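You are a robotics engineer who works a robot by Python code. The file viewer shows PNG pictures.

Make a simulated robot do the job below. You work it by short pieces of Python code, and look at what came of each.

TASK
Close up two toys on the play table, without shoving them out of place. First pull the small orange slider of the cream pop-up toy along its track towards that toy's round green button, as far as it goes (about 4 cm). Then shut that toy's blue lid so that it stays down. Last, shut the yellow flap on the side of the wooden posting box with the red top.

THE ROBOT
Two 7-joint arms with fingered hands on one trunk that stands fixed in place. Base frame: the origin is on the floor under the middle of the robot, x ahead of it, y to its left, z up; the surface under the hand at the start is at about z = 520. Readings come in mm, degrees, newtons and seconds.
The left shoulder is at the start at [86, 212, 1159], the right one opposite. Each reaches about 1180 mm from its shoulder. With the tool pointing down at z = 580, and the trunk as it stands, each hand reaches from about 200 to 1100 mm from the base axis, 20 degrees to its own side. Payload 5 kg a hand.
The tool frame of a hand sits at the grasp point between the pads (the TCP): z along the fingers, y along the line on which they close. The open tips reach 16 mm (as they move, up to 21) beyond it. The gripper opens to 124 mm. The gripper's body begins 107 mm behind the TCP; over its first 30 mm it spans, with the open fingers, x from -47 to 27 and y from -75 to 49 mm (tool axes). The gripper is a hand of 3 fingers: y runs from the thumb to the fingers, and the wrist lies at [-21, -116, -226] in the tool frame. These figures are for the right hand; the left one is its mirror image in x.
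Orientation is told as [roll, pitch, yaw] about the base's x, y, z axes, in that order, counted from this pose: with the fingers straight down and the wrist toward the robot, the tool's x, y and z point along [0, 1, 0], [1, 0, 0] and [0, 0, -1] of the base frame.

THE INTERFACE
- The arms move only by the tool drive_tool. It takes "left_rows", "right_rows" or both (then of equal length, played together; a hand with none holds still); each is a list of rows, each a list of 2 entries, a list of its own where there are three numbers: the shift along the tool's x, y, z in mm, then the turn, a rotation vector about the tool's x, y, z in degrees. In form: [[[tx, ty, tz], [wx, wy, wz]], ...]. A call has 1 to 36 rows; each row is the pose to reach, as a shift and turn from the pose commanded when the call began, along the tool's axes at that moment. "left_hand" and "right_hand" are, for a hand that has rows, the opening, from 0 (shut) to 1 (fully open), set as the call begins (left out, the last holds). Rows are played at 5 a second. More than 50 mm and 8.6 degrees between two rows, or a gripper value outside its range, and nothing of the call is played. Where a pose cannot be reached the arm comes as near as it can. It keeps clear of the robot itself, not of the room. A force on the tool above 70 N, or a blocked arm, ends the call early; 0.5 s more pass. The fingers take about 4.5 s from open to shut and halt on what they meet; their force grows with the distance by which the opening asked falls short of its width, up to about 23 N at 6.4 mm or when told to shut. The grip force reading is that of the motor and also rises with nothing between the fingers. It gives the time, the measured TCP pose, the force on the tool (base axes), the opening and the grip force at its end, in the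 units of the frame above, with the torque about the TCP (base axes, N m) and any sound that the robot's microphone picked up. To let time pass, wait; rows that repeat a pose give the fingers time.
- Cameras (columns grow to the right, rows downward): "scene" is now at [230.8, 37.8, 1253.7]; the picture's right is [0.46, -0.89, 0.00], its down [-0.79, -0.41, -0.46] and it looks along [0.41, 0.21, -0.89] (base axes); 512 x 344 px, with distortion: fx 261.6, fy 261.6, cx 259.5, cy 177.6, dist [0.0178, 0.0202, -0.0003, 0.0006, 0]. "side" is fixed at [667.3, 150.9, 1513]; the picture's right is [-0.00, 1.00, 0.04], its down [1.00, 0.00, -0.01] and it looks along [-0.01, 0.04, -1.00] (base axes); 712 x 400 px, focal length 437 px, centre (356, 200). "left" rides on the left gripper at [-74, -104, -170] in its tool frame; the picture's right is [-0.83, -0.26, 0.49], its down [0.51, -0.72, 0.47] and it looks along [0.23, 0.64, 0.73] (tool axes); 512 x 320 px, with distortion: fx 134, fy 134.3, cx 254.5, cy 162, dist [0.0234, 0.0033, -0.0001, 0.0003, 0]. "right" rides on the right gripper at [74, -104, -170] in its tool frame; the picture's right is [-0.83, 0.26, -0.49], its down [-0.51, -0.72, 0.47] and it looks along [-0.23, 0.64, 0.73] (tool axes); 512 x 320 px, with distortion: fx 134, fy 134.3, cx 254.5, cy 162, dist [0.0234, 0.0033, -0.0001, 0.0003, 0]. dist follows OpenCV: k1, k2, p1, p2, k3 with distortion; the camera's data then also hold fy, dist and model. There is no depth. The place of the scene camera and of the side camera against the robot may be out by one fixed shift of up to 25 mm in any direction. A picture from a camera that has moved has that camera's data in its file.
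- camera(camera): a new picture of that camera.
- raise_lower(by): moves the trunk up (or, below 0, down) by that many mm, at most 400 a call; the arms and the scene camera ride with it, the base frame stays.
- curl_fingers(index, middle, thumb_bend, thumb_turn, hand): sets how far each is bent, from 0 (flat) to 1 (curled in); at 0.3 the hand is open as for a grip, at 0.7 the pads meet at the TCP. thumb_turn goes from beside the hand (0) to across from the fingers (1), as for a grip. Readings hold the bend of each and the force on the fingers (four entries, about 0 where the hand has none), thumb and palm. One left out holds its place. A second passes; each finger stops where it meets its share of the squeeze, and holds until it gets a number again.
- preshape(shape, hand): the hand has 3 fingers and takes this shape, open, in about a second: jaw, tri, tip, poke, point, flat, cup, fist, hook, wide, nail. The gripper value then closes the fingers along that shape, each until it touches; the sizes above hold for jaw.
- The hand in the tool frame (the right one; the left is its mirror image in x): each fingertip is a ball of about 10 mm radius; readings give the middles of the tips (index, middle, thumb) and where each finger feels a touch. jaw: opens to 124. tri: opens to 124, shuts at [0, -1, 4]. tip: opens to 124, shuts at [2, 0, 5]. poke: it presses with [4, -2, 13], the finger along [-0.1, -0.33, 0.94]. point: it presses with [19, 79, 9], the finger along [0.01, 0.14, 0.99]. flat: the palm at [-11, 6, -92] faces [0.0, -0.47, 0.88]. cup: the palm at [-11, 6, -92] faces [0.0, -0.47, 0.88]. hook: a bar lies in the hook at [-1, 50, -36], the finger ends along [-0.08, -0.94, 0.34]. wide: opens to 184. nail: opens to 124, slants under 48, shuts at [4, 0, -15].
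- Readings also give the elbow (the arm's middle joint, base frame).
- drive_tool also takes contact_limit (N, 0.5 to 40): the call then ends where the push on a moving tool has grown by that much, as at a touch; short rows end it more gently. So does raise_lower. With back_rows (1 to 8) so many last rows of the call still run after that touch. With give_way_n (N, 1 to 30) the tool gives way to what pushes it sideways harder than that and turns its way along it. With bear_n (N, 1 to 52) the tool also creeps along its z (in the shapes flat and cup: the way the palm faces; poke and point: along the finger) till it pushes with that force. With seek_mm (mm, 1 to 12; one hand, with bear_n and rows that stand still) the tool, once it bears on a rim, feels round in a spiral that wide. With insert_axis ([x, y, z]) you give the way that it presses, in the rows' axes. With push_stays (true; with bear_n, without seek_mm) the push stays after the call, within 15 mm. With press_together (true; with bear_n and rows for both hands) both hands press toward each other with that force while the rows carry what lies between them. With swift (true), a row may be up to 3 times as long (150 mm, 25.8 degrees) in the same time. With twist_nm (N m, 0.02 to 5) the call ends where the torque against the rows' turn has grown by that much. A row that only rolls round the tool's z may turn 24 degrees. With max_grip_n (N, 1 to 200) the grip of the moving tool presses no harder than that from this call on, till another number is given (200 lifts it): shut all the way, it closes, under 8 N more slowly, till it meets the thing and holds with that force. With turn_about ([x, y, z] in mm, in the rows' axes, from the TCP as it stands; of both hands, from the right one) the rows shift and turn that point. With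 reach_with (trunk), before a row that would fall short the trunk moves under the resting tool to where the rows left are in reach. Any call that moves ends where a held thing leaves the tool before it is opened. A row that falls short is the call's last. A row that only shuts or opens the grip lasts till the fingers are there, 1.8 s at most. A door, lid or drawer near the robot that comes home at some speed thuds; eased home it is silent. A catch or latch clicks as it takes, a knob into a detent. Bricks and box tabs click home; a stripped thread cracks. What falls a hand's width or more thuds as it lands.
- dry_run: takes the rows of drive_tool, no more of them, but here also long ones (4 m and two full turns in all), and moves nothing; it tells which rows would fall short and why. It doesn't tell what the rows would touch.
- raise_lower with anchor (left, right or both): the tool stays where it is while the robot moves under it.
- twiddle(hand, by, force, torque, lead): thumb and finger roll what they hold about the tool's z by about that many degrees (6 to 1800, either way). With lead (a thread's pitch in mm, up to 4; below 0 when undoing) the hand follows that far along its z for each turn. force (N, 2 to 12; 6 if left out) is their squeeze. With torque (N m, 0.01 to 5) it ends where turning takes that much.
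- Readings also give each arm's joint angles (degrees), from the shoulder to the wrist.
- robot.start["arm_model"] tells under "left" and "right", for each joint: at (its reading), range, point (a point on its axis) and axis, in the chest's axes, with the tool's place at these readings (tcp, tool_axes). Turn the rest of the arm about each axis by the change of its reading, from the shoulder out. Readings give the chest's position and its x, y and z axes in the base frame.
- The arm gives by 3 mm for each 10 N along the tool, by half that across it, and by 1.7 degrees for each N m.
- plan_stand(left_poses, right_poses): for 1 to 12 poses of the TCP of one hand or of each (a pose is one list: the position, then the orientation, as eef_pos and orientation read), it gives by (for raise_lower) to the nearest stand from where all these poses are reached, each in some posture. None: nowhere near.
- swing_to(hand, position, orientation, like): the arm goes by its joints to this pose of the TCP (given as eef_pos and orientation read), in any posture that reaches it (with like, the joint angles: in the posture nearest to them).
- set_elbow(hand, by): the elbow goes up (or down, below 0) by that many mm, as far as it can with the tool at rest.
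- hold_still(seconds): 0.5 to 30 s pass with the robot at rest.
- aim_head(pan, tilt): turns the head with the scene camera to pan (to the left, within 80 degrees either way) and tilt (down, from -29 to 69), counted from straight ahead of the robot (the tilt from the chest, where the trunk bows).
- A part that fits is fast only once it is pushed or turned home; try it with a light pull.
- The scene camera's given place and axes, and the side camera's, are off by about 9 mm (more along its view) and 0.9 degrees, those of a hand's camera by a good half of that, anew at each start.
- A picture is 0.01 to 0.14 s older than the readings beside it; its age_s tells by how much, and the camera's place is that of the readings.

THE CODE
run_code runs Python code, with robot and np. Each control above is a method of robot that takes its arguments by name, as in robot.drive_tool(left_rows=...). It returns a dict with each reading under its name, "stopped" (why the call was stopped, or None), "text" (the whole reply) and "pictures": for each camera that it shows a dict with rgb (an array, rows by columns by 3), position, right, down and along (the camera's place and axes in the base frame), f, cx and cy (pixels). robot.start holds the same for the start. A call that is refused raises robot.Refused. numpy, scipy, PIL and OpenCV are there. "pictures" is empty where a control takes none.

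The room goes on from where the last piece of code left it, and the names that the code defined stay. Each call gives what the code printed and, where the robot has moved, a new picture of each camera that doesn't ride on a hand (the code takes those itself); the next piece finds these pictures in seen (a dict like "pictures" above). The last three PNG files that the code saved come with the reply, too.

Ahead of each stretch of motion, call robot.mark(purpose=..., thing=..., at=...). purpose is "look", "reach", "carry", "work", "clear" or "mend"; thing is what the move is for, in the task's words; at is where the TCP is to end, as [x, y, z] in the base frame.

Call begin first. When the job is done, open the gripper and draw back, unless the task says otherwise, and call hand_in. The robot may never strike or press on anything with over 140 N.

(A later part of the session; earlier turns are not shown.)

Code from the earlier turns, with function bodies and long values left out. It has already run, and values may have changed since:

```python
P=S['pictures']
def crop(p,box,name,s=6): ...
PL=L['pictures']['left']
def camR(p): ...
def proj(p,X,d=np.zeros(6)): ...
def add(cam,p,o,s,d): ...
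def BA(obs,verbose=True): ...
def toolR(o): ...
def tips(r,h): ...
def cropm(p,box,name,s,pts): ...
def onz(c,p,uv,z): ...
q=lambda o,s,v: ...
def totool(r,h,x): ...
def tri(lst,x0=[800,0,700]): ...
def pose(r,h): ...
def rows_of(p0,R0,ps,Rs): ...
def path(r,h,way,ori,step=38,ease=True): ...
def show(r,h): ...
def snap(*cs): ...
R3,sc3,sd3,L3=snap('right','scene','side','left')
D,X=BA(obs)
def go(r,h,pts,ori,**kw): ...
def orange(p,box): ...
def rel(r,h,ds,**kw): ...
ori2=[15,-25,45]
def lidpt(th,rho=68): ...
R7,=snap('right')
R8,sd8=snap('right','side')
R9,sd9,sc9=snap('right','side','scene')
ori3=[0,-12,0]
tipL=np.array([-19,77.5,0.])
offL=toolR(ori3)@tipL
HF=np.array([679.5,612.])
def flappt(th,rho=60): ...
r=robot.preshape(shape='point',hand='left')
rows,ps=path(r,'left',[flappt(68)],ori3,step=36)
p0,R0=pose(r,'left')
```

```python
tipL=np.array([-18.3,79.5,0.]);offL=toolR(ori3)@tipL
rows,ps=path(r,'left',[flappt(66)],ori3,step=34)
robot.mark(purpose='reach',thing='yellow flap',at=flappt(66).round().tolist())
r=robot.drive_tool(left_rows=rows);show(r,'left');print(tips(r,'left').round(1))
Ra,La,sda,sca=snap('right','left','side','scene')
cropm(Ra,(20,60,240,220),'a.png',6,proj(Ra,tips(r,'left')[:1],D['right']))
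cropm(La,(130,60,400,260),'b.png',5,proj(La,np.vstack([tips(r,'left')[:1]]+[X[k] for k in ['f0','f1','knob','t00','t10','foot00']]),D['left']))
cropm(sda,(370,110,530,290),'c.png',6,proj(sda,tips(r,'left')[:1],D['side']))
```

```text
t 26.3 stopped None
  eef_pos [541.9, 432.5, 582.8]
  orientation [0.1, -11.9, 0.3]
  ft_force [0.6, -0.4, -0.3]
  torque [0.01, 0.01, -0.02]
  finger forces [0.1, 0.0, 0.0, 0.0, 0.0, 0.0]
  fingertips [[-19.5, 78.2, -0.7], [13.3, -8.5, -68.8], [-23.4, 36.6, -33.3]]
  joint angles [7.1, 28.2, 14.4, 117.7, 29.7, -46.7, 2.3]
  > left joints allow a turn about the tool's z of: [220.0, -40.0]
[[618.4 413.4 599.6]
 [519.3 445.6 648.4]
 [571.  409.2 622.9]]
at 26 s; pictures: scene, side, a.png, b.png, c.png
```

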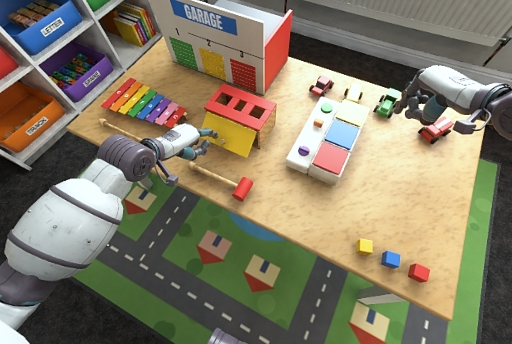

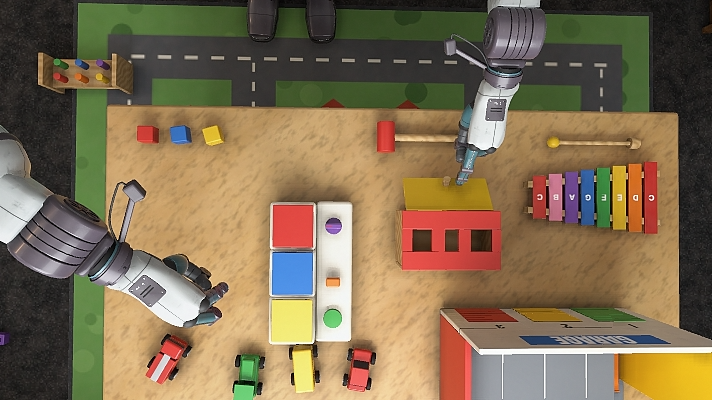

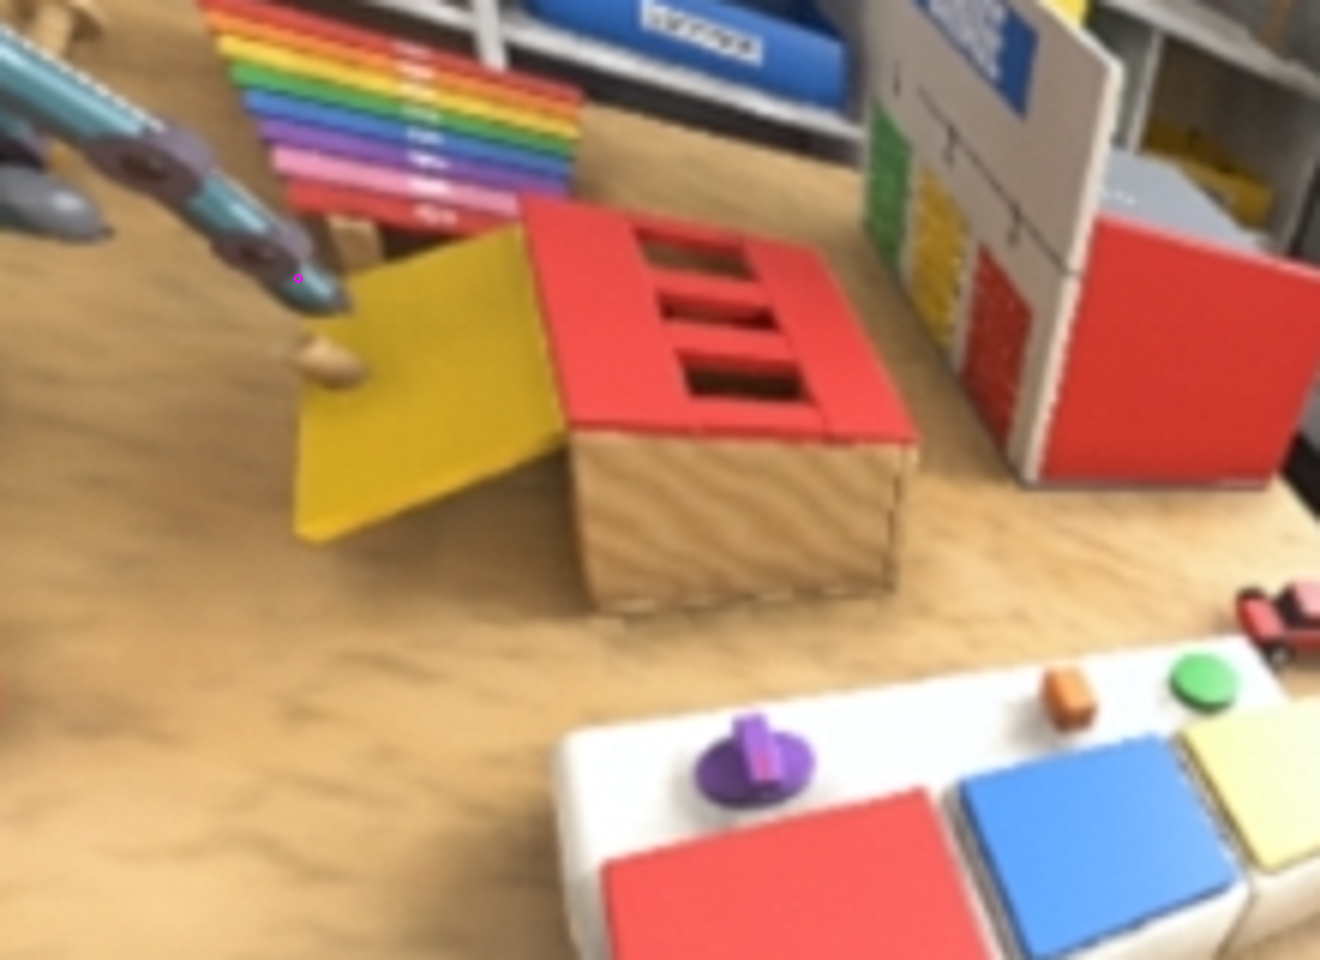

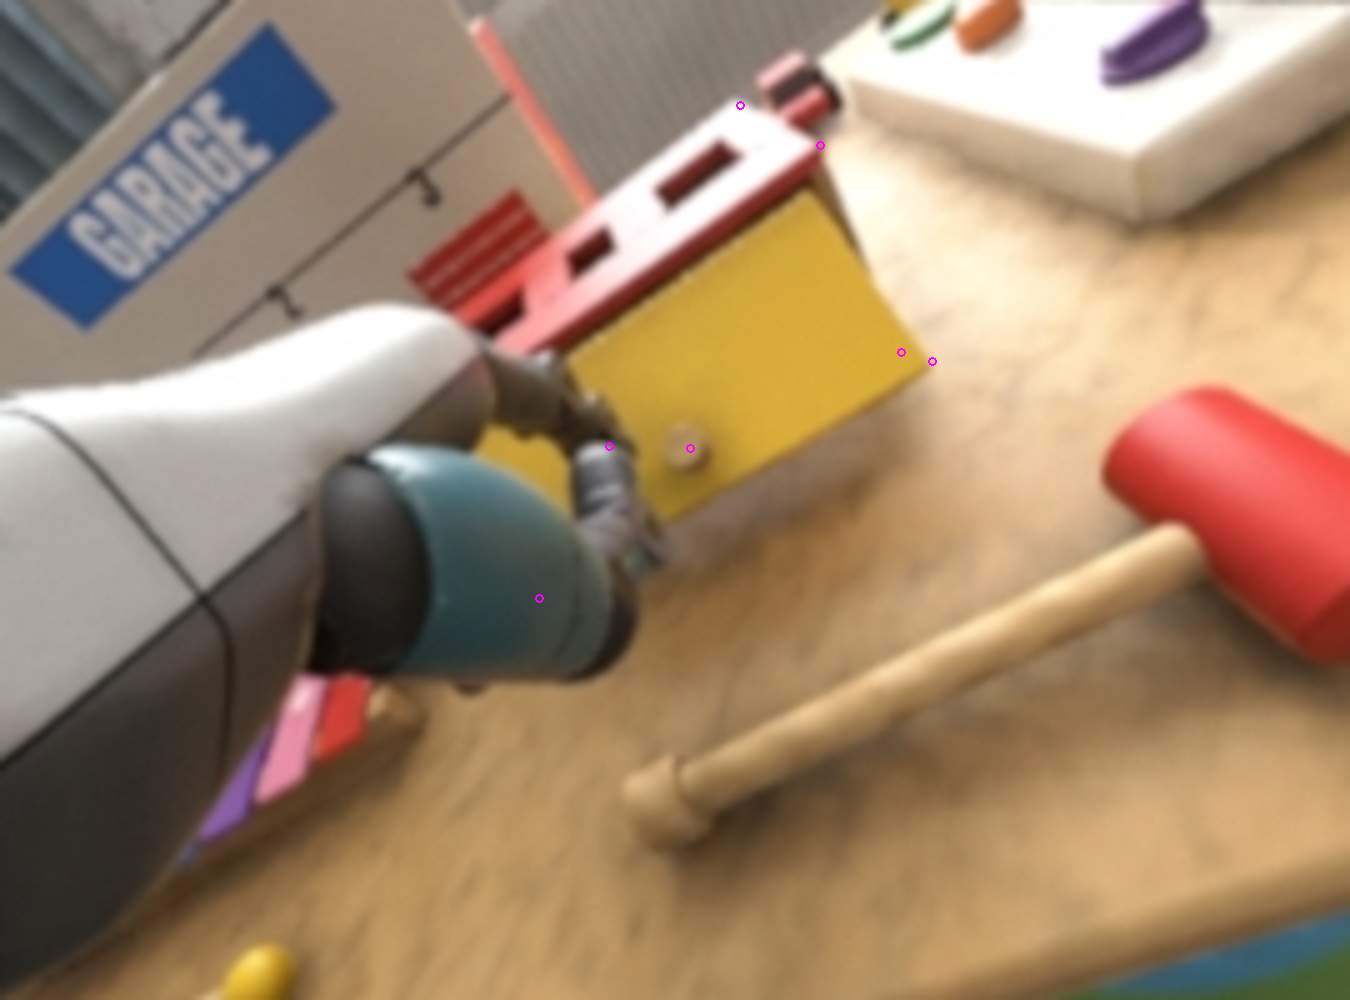

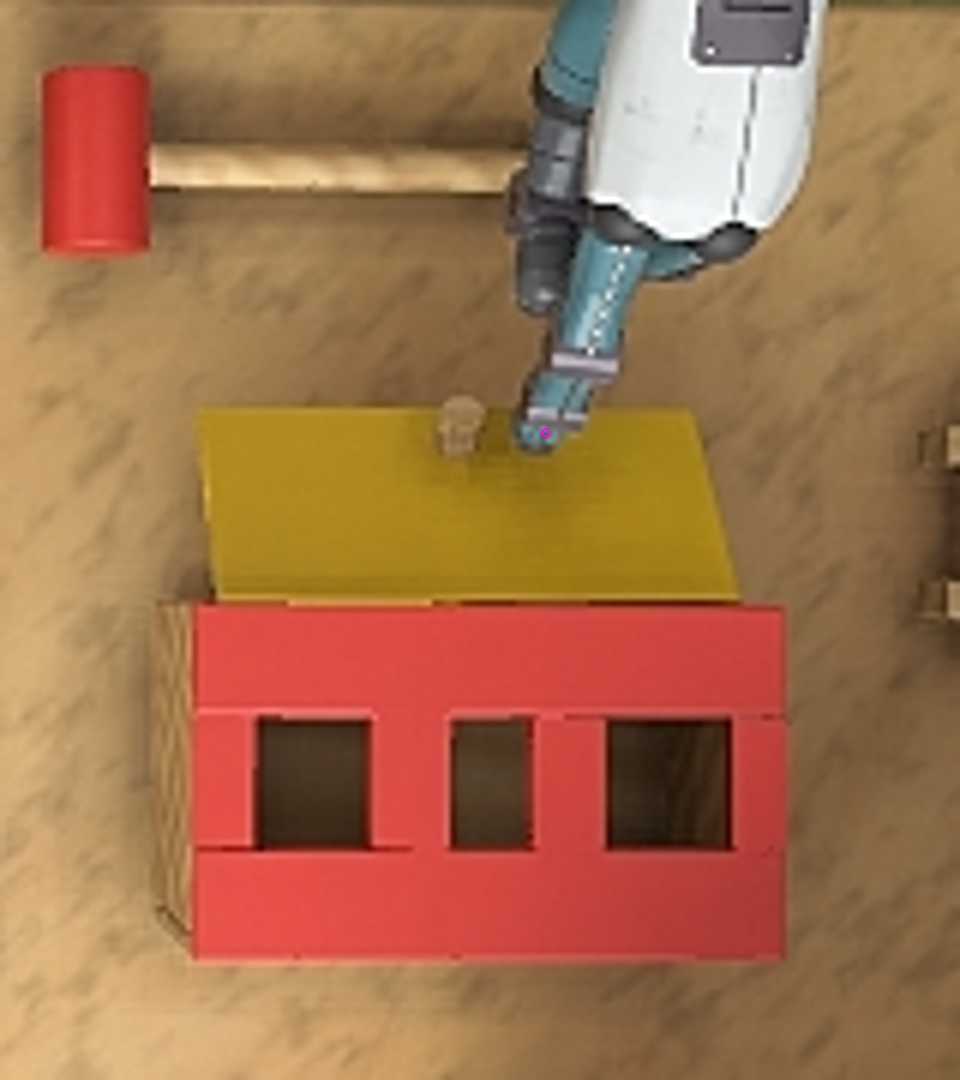

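```python
robot.mark(purpose='work',thing='yellow flap',at=(flappt(2)+[0,3,0]).round().tolist())
r=go(r,'left',[flappt(t)+[0,3,0] for t in (60,54,48,42,36,30,24,19,14,11)],ori3,contact_limit=6);show(r,'left');print(tips(r,'left').round(1))
Rb,Lb,sdb,scb=snap('right','left','side','scene')
cropm(Rb,(20,60,240,220),'a.png',6,proj(Rb,tips(r,'left')[:1],D['right']))
cropm(Lb,(130,40,400,240),'b.png',5,proj(Lb,np.vstack([tips(r,'left')[:1]]+[X[k] for k in ['t00','foot00']]),D['left']))
cropm(sdb,(370,110,530,290),'c.png',6,proj(sdb,np.vstack([tips(r,'left')[:1]]+[X[k] for k in ['t00','t10','t11']]),D['side']))
```

```text
t 29.3 stopped None
  eef_pos [576.3, 435.7, 539.1]
  orientation [0.1, -11.9, -0.3]
  ft_force [0.4, 1.2, -0.3]
  torque [0.0, 0.0, 0.0]
  finger forces [0.2, 0.0, 0.1, 0.0, 0.0, 0.1]
  fingertips [[-19.5, 78.2, -0.7], [13.3, -8.5, -68.8], [-23.4, 36.6, -33.3]]
  joint angles [12.2, 28.1, 10.3, 109.4, 29.5, -42.8, 0.2]
  > left joints allow a turn about the tool's z of: [220.0, -290.0]
[[652.6 415.8 555.9]
 [553.9 449.  604.7]
 [605.1 412.1 579.2]]
at 29 s; pictures: scene, side, a.png, b.png, c.png
```

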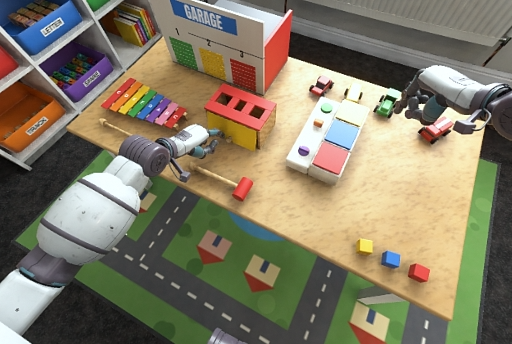

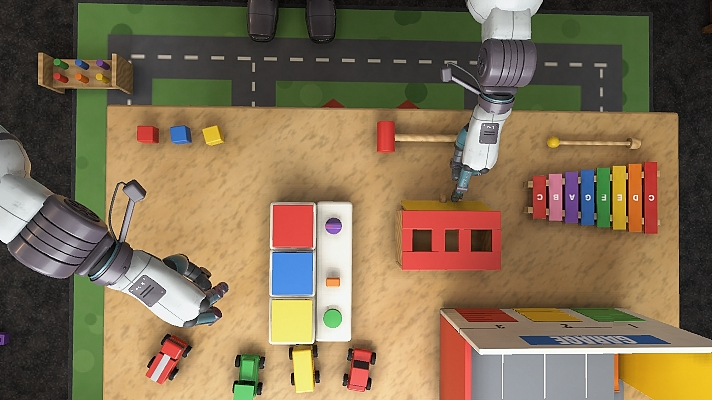

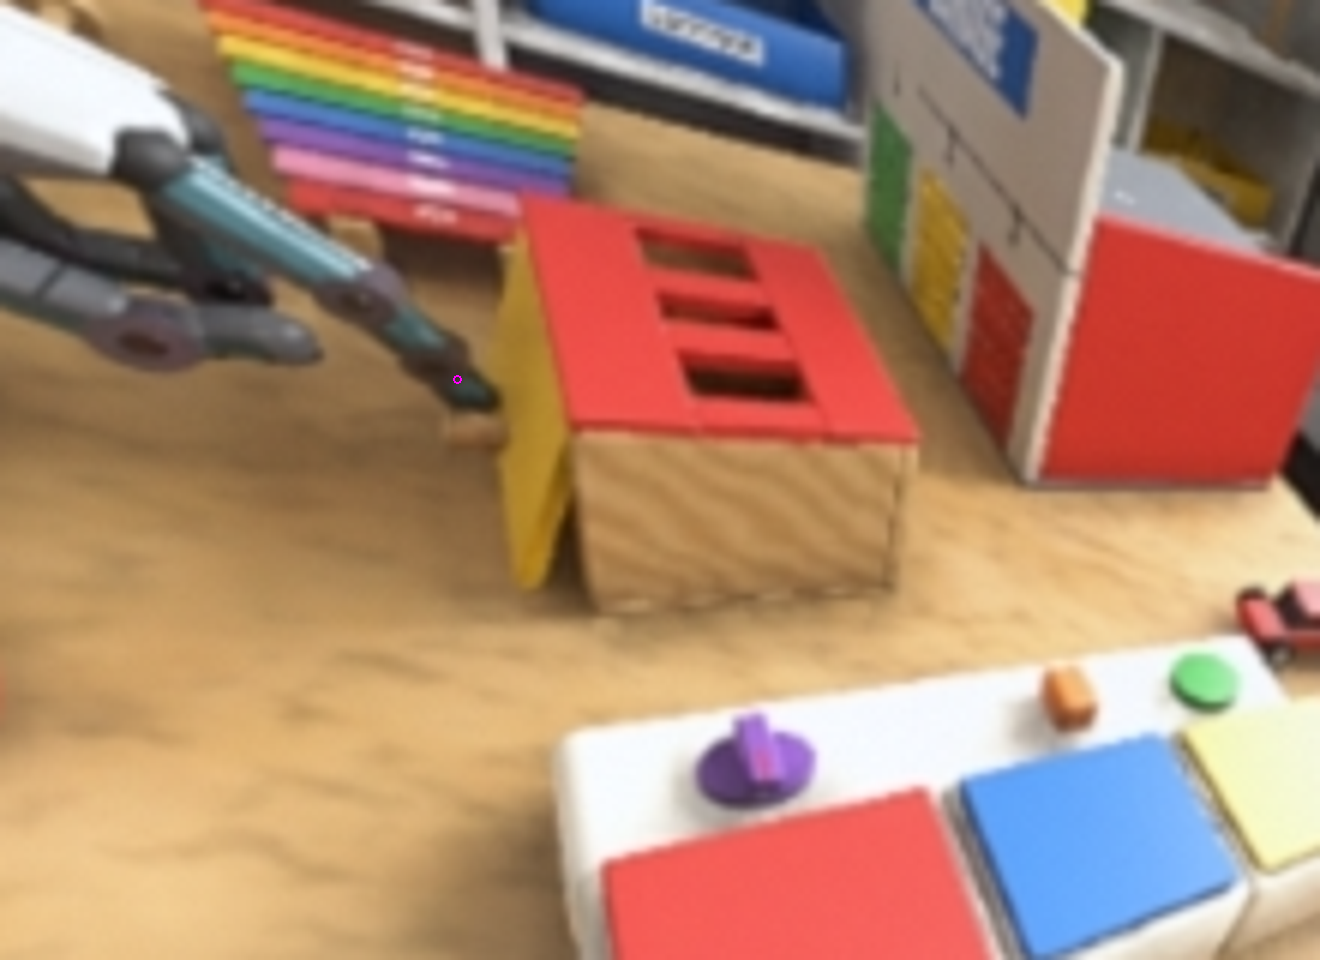

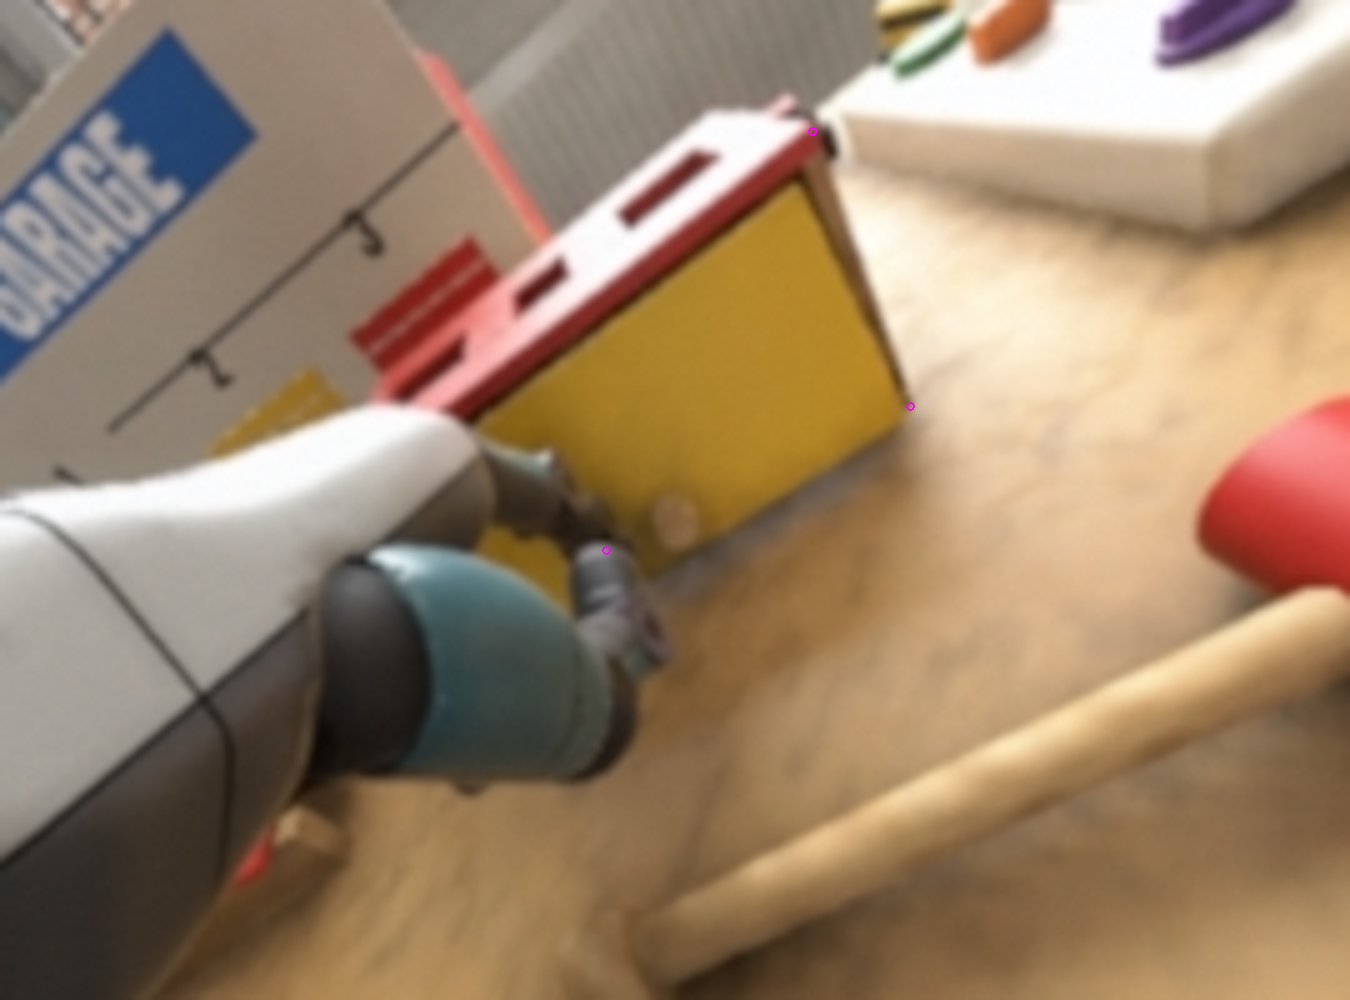

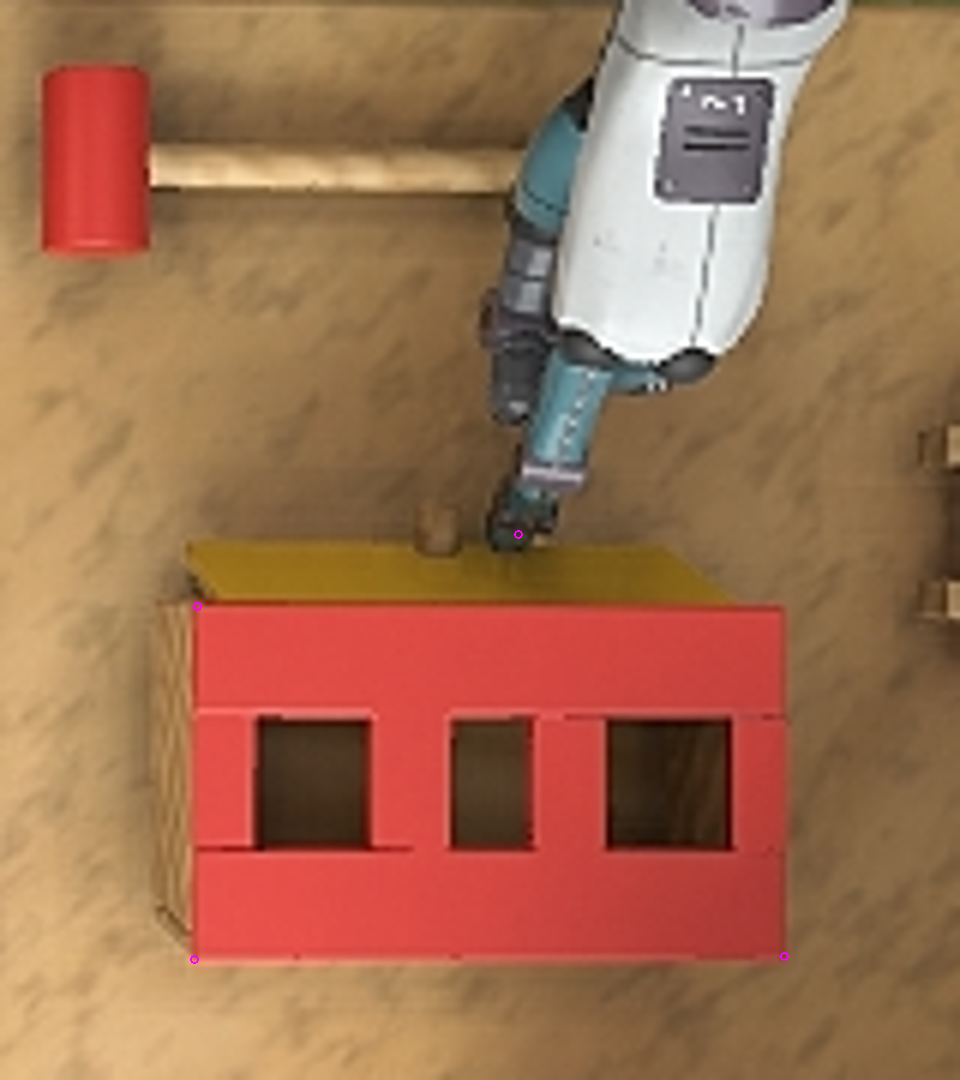

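```python
robot.mark(purpose='work',thing='yellow flap',at=[593,436,537])
r=rel(r,'left',[[4,0,-.7],[8,0,-1.3],[11,0,-1.7],[13.5,0,-2],[15,0,-2],[16.3,0,-2],[17.5,0,-2]],contact_limit=2.5);show(r,'left');print(tips(r,'left').round(1))
Rb,Lb,sdb,scb=snap('right','left','side','scene')
cropm(Rb,(20,60,240,220),'a.png',6,proj(Rb,tips(r,'left')[:1],D['right']))
cropm(Lb,(130,40,400,240),'b.png',5,proj(Lb,np.vstack([tips(r,'left')[:1]]+[X[k] for k in ['t00','foot00']]),D['left']))
cropm(sdb,(370,110,530,290),'c.png',6,proj(sdb,np.vstack([tips(r,'left')[:1]]+[X[k] for k in ['t00','t10','t11']]),D['side']))
```

```text
t 31.2 stopped None
  eef_pos [594.8, 435.1, 537.4]
  orientation [0.1, -12.0, -0.3]
  ft_force [-1.9, -0.6, 0.2]
  torque [0.02, -0.08, -0.02]
  finger forces [1.9, 0.0, 0.1, 0.0, 0.1, 0.0]
  fingertips [[-18.2, 76.2, 0.4], [13.3, -8.5, -68.8], [-23.4, 36.6, -33.3]]
  joint angles [14.8, 28.2, 9.2, 107.4, 29.3, -43.0, 0.2]
  > left_touch: [[-14.3, 85.4, 8.3], -, -]
  > left joints allow a turn about the tool's z of: [210.0, -280.0]
  > heard: click
[[669.3 416.5 552.8]
 [572.2 448.4 603. ]
 [623.6 411.5 577.5]]
at 31 s; pictures: scene, side, a.png, b.png, c.png
```

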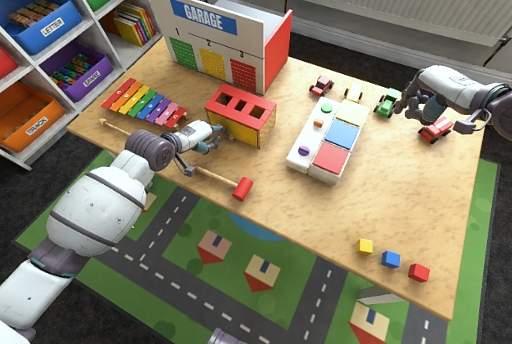

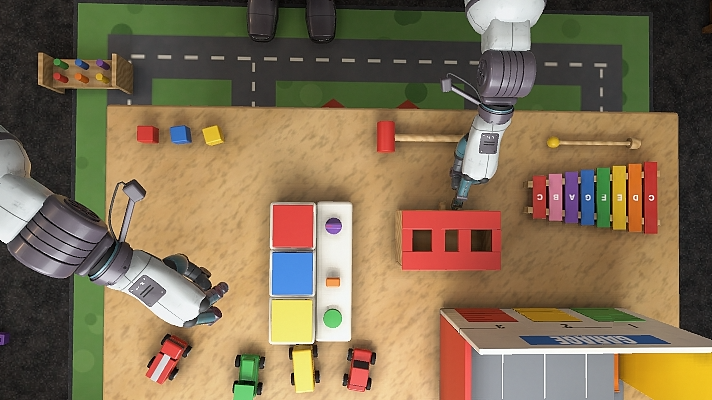

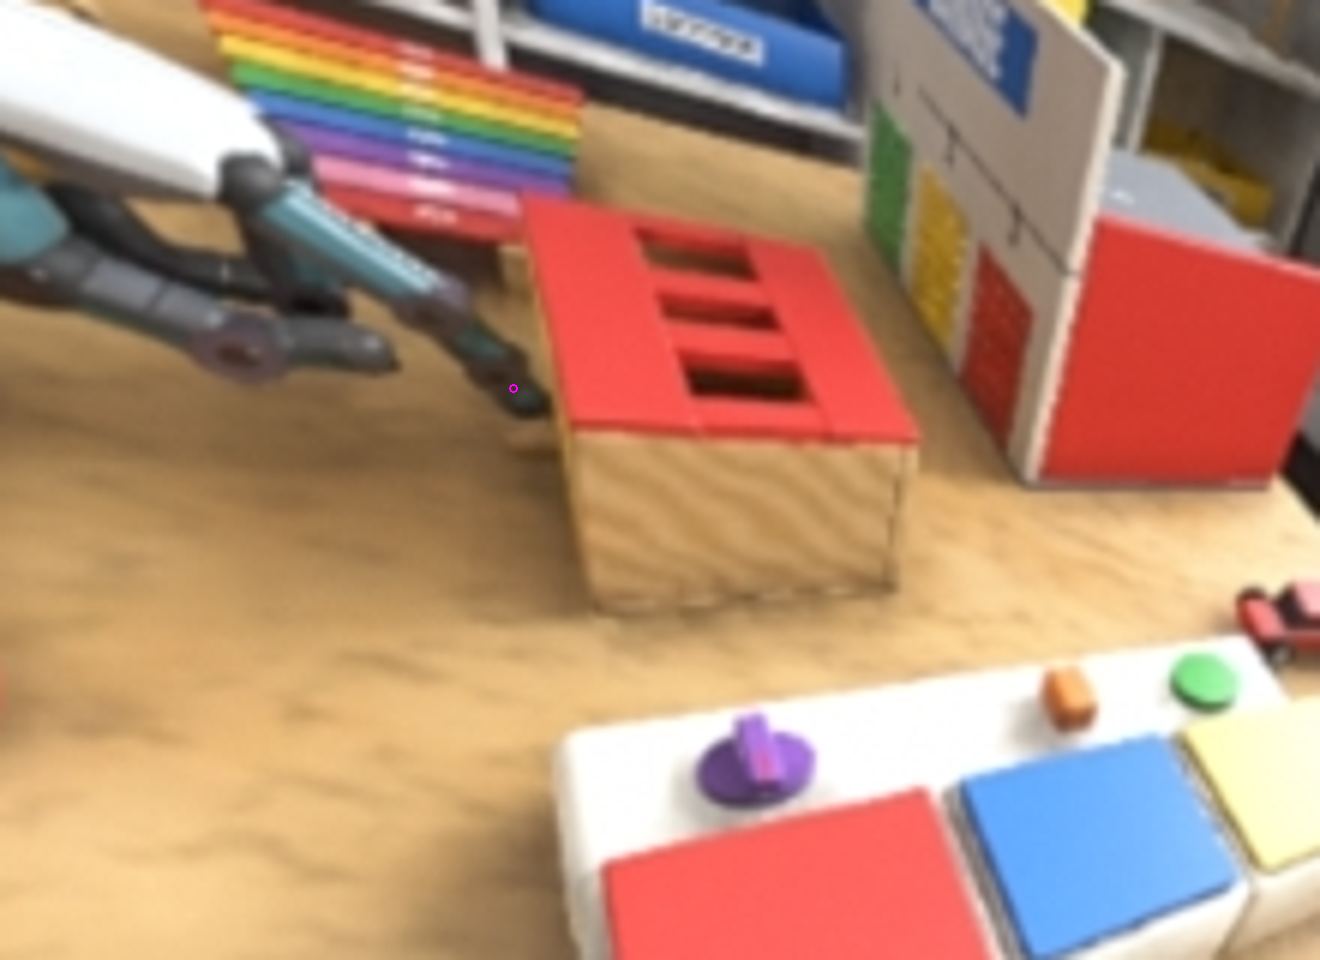

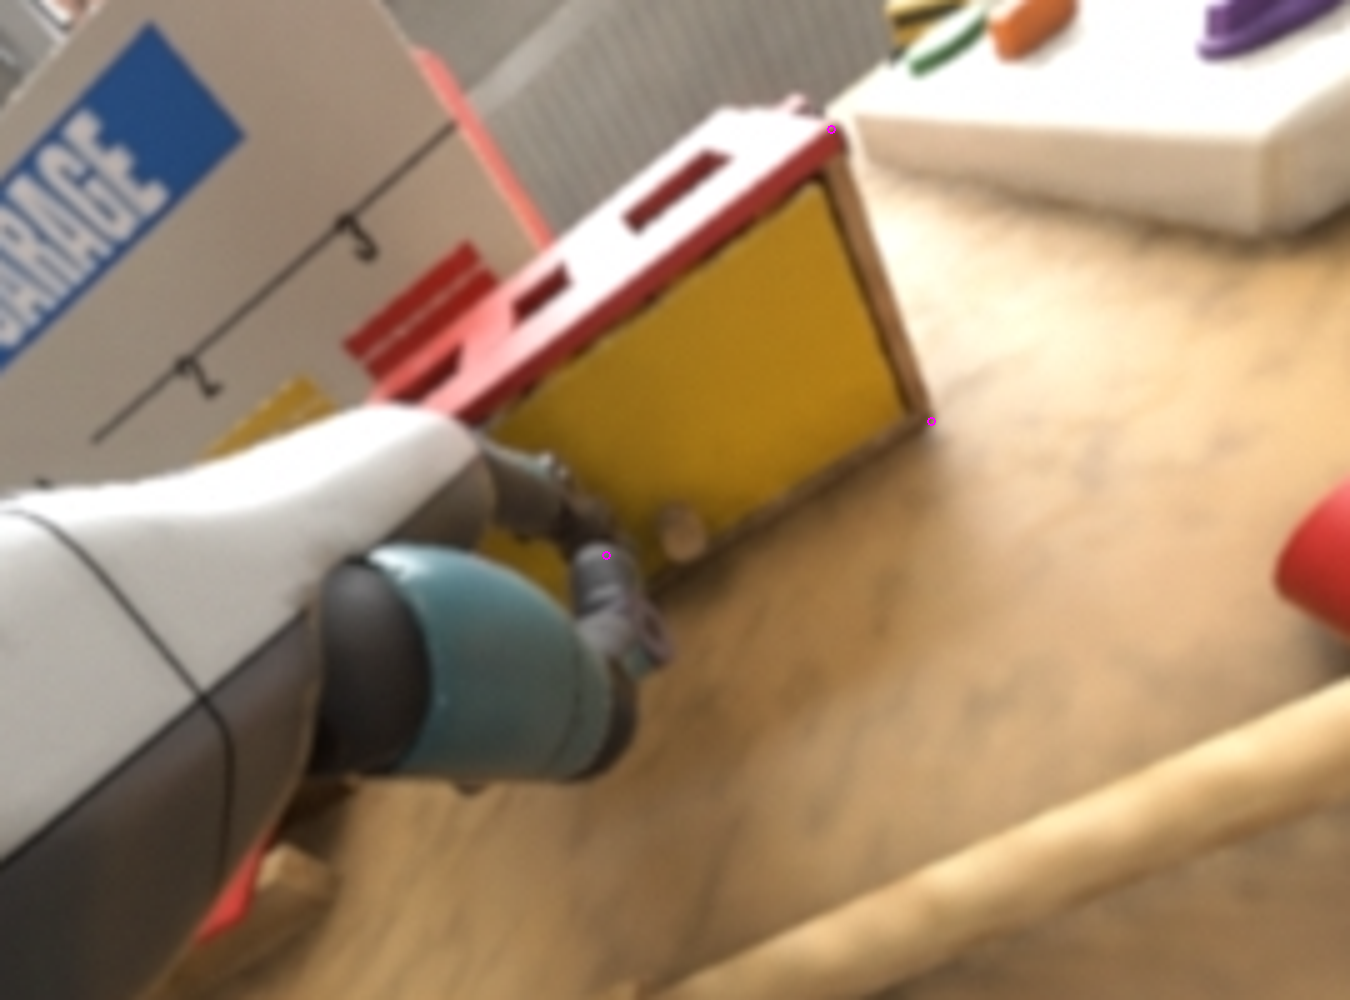

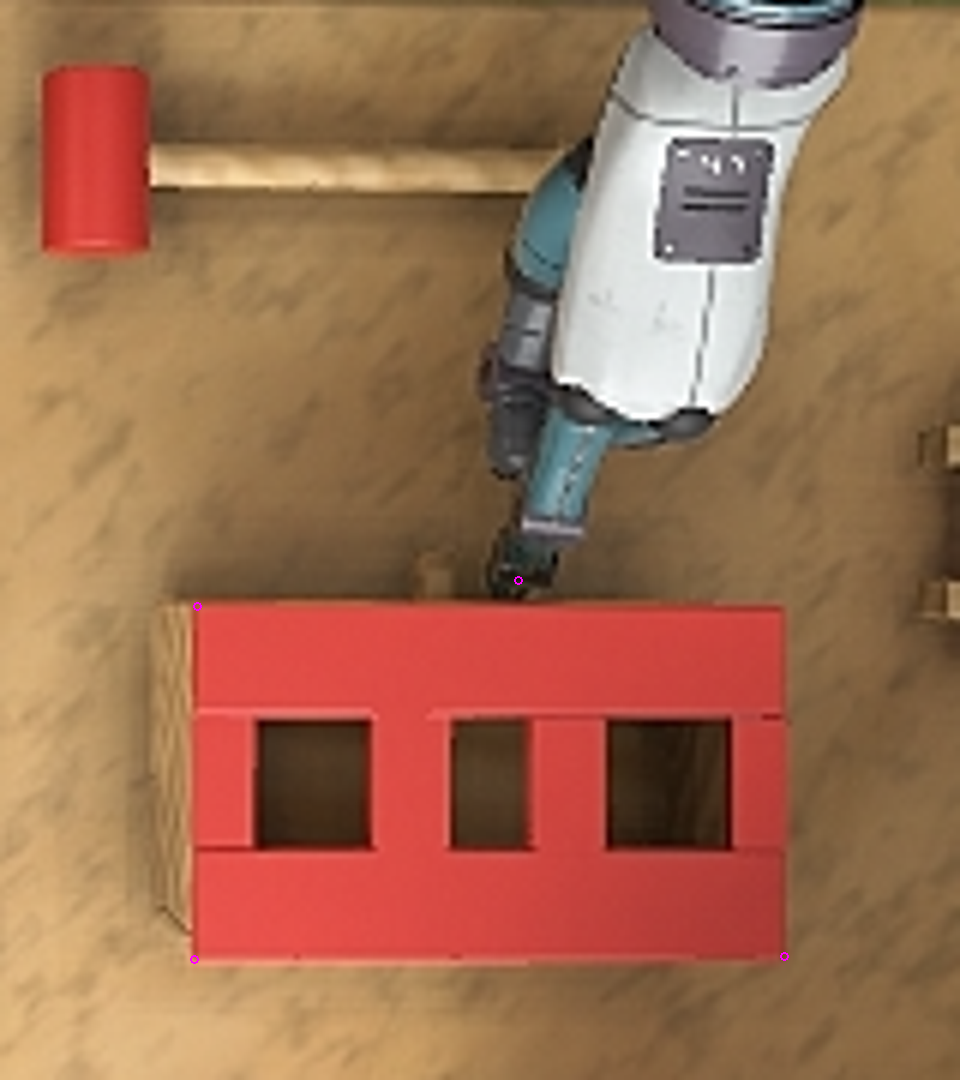

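```python
rows,ps=path(r,'left',[[572,436,556],[535,436,630],[505,436,715]],[0,-6,0],step=40);print(ps.round())
robot.mark(purpose='clear',thing='yellow flap',at=[505,436,715])
r=robot.drive_tool(left_rows=rows);show(r,'left')
if r['stopped'] is None:
    r=robot.preshape(shape='jaw',hand='left')
    robot.mark(purpose='clear',thing='blue lid',at=list(map(float,r['right_eef_pos'])))
    r=robot.preshape(shape='jaw',hand='right');show(r,'right');print(r['left_finger_gap'],r['right_finger_gap'])
Rb,Lb,sdb,scb=snap('right','left','side','scene')
crop(Rb,(20,60,300,260),'a.png',5)
crop(scb,(180,60,400,210),'b.png',6)
cropm(sdb,(240,160,520,360),'c.png',5,proj(sdb,np.vstack([X[k] for k in ['t00','t10','t11','green','slider','y11','y10','r00']]),D['side']))
```

```text
[[580. 436. 549.]
 [561. 436. 570.]
 [545. 436. 601.]
 [532. 436. 637.]
 [521. 436. 671.]
 [511. 436. 698.]
 [505. 436. 715.]]
t 33.2 stopped None
  eef_pos [505.9, 435.8, 714.7]
  orientation [-0.3, -6.3, -0.1]
  ft_force [0.0, -0.7, 0.4]
  torque [0.0, 0.02, 0.01]
  finger forces [0.0, 0.0, 0.0, 0.0, 0.1, 0.0]
  fingertips [[-19.5, 76.9, -0.9], [13.3, -8.5, -68.8], [-23.4, 36.6, -33.3]]
  joint angles [5.1, 36.1, 23.3, 132.1, 37.5, -66.2, 9.9]
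  > left joints allow a turn about the tool's z of: [220.0, -150.0]
t 35.1 stopped None
  eef_pos [813.8, -39.2, 746.3]
  orientation [8.3, -17.9, 40.4]
  ft_force [-0.4, -1.4, -0.6]
  torque [0.0, 0.04, 0.03]
  finger forces [0.0, 0.1, 0.0, 0.1, 0.1, 0.0]
  fingertips [[8.0, 69.3, 3.5], [-15.4, 63.0, 5.0], [1.2, -67.7, 4.0]]
  joint angles [97.4, 43.9, -84.1, 95.6, 63.1, -25.1, 18.9]
117.7 113.8
at 36 s; pictures: scene, side, a.png, b.png, c.png
```

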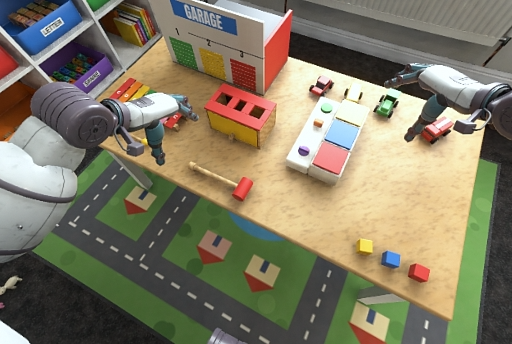

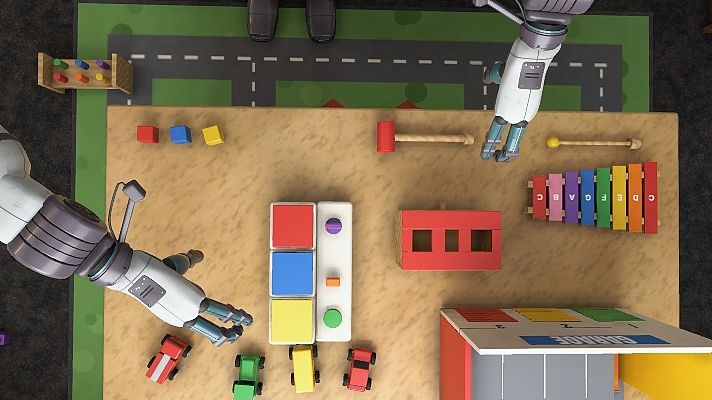

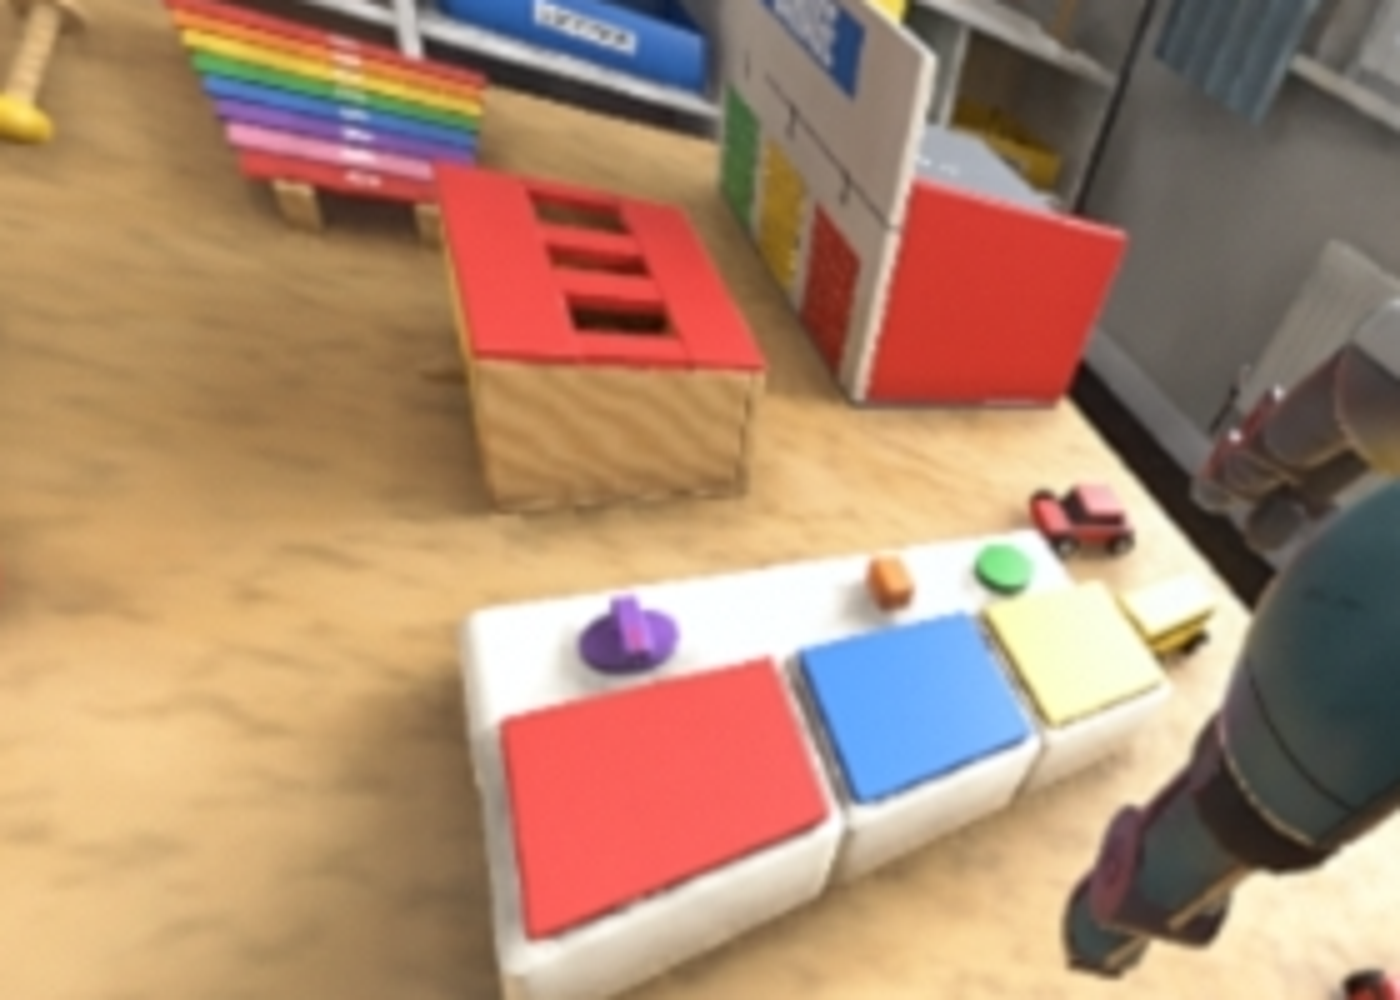

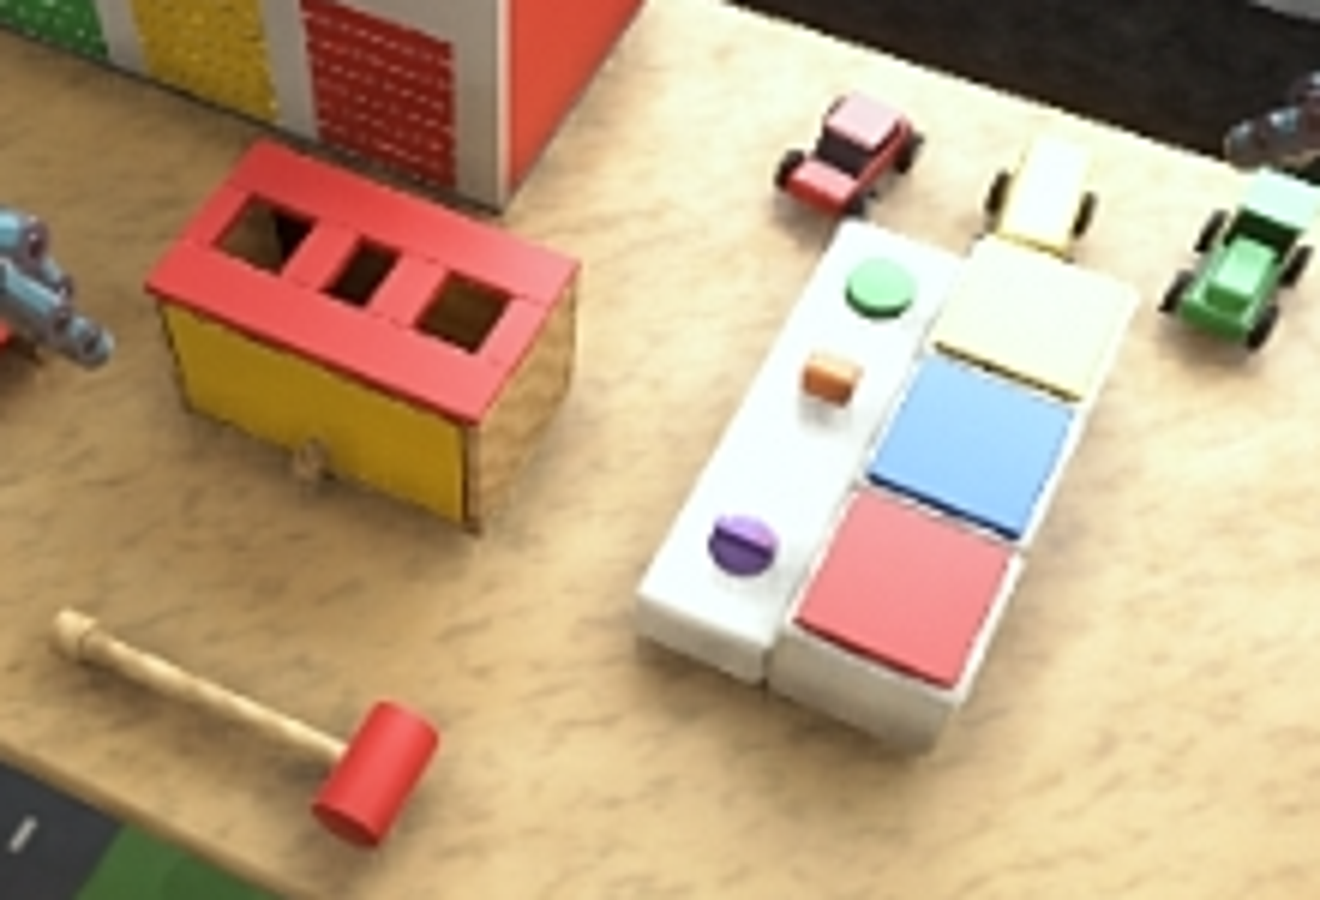

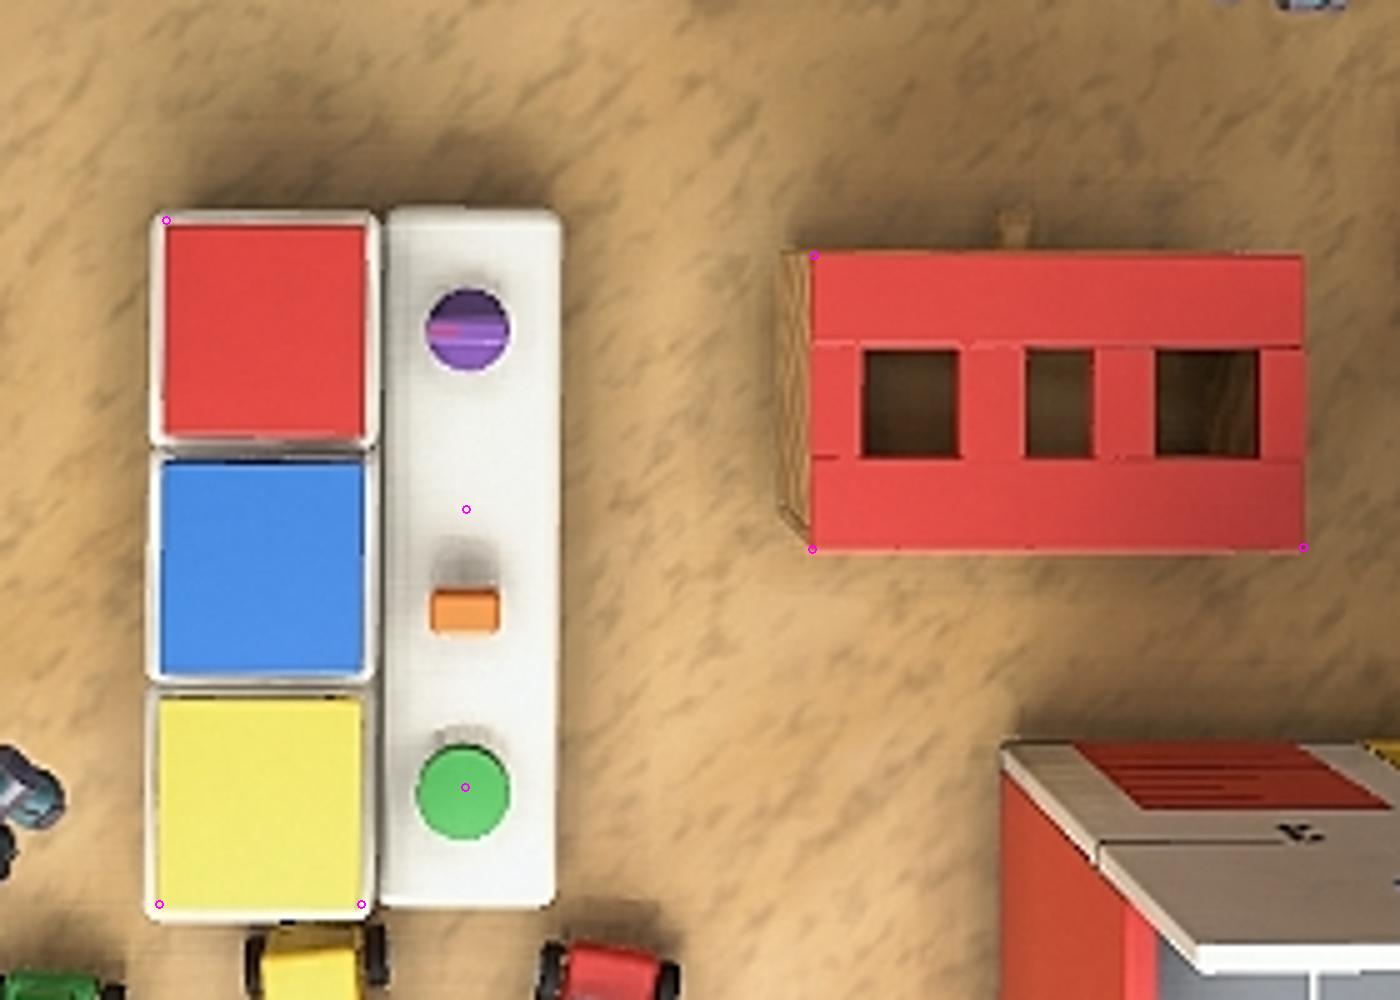

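Request:
hand_in()

```text
Handed in.
```

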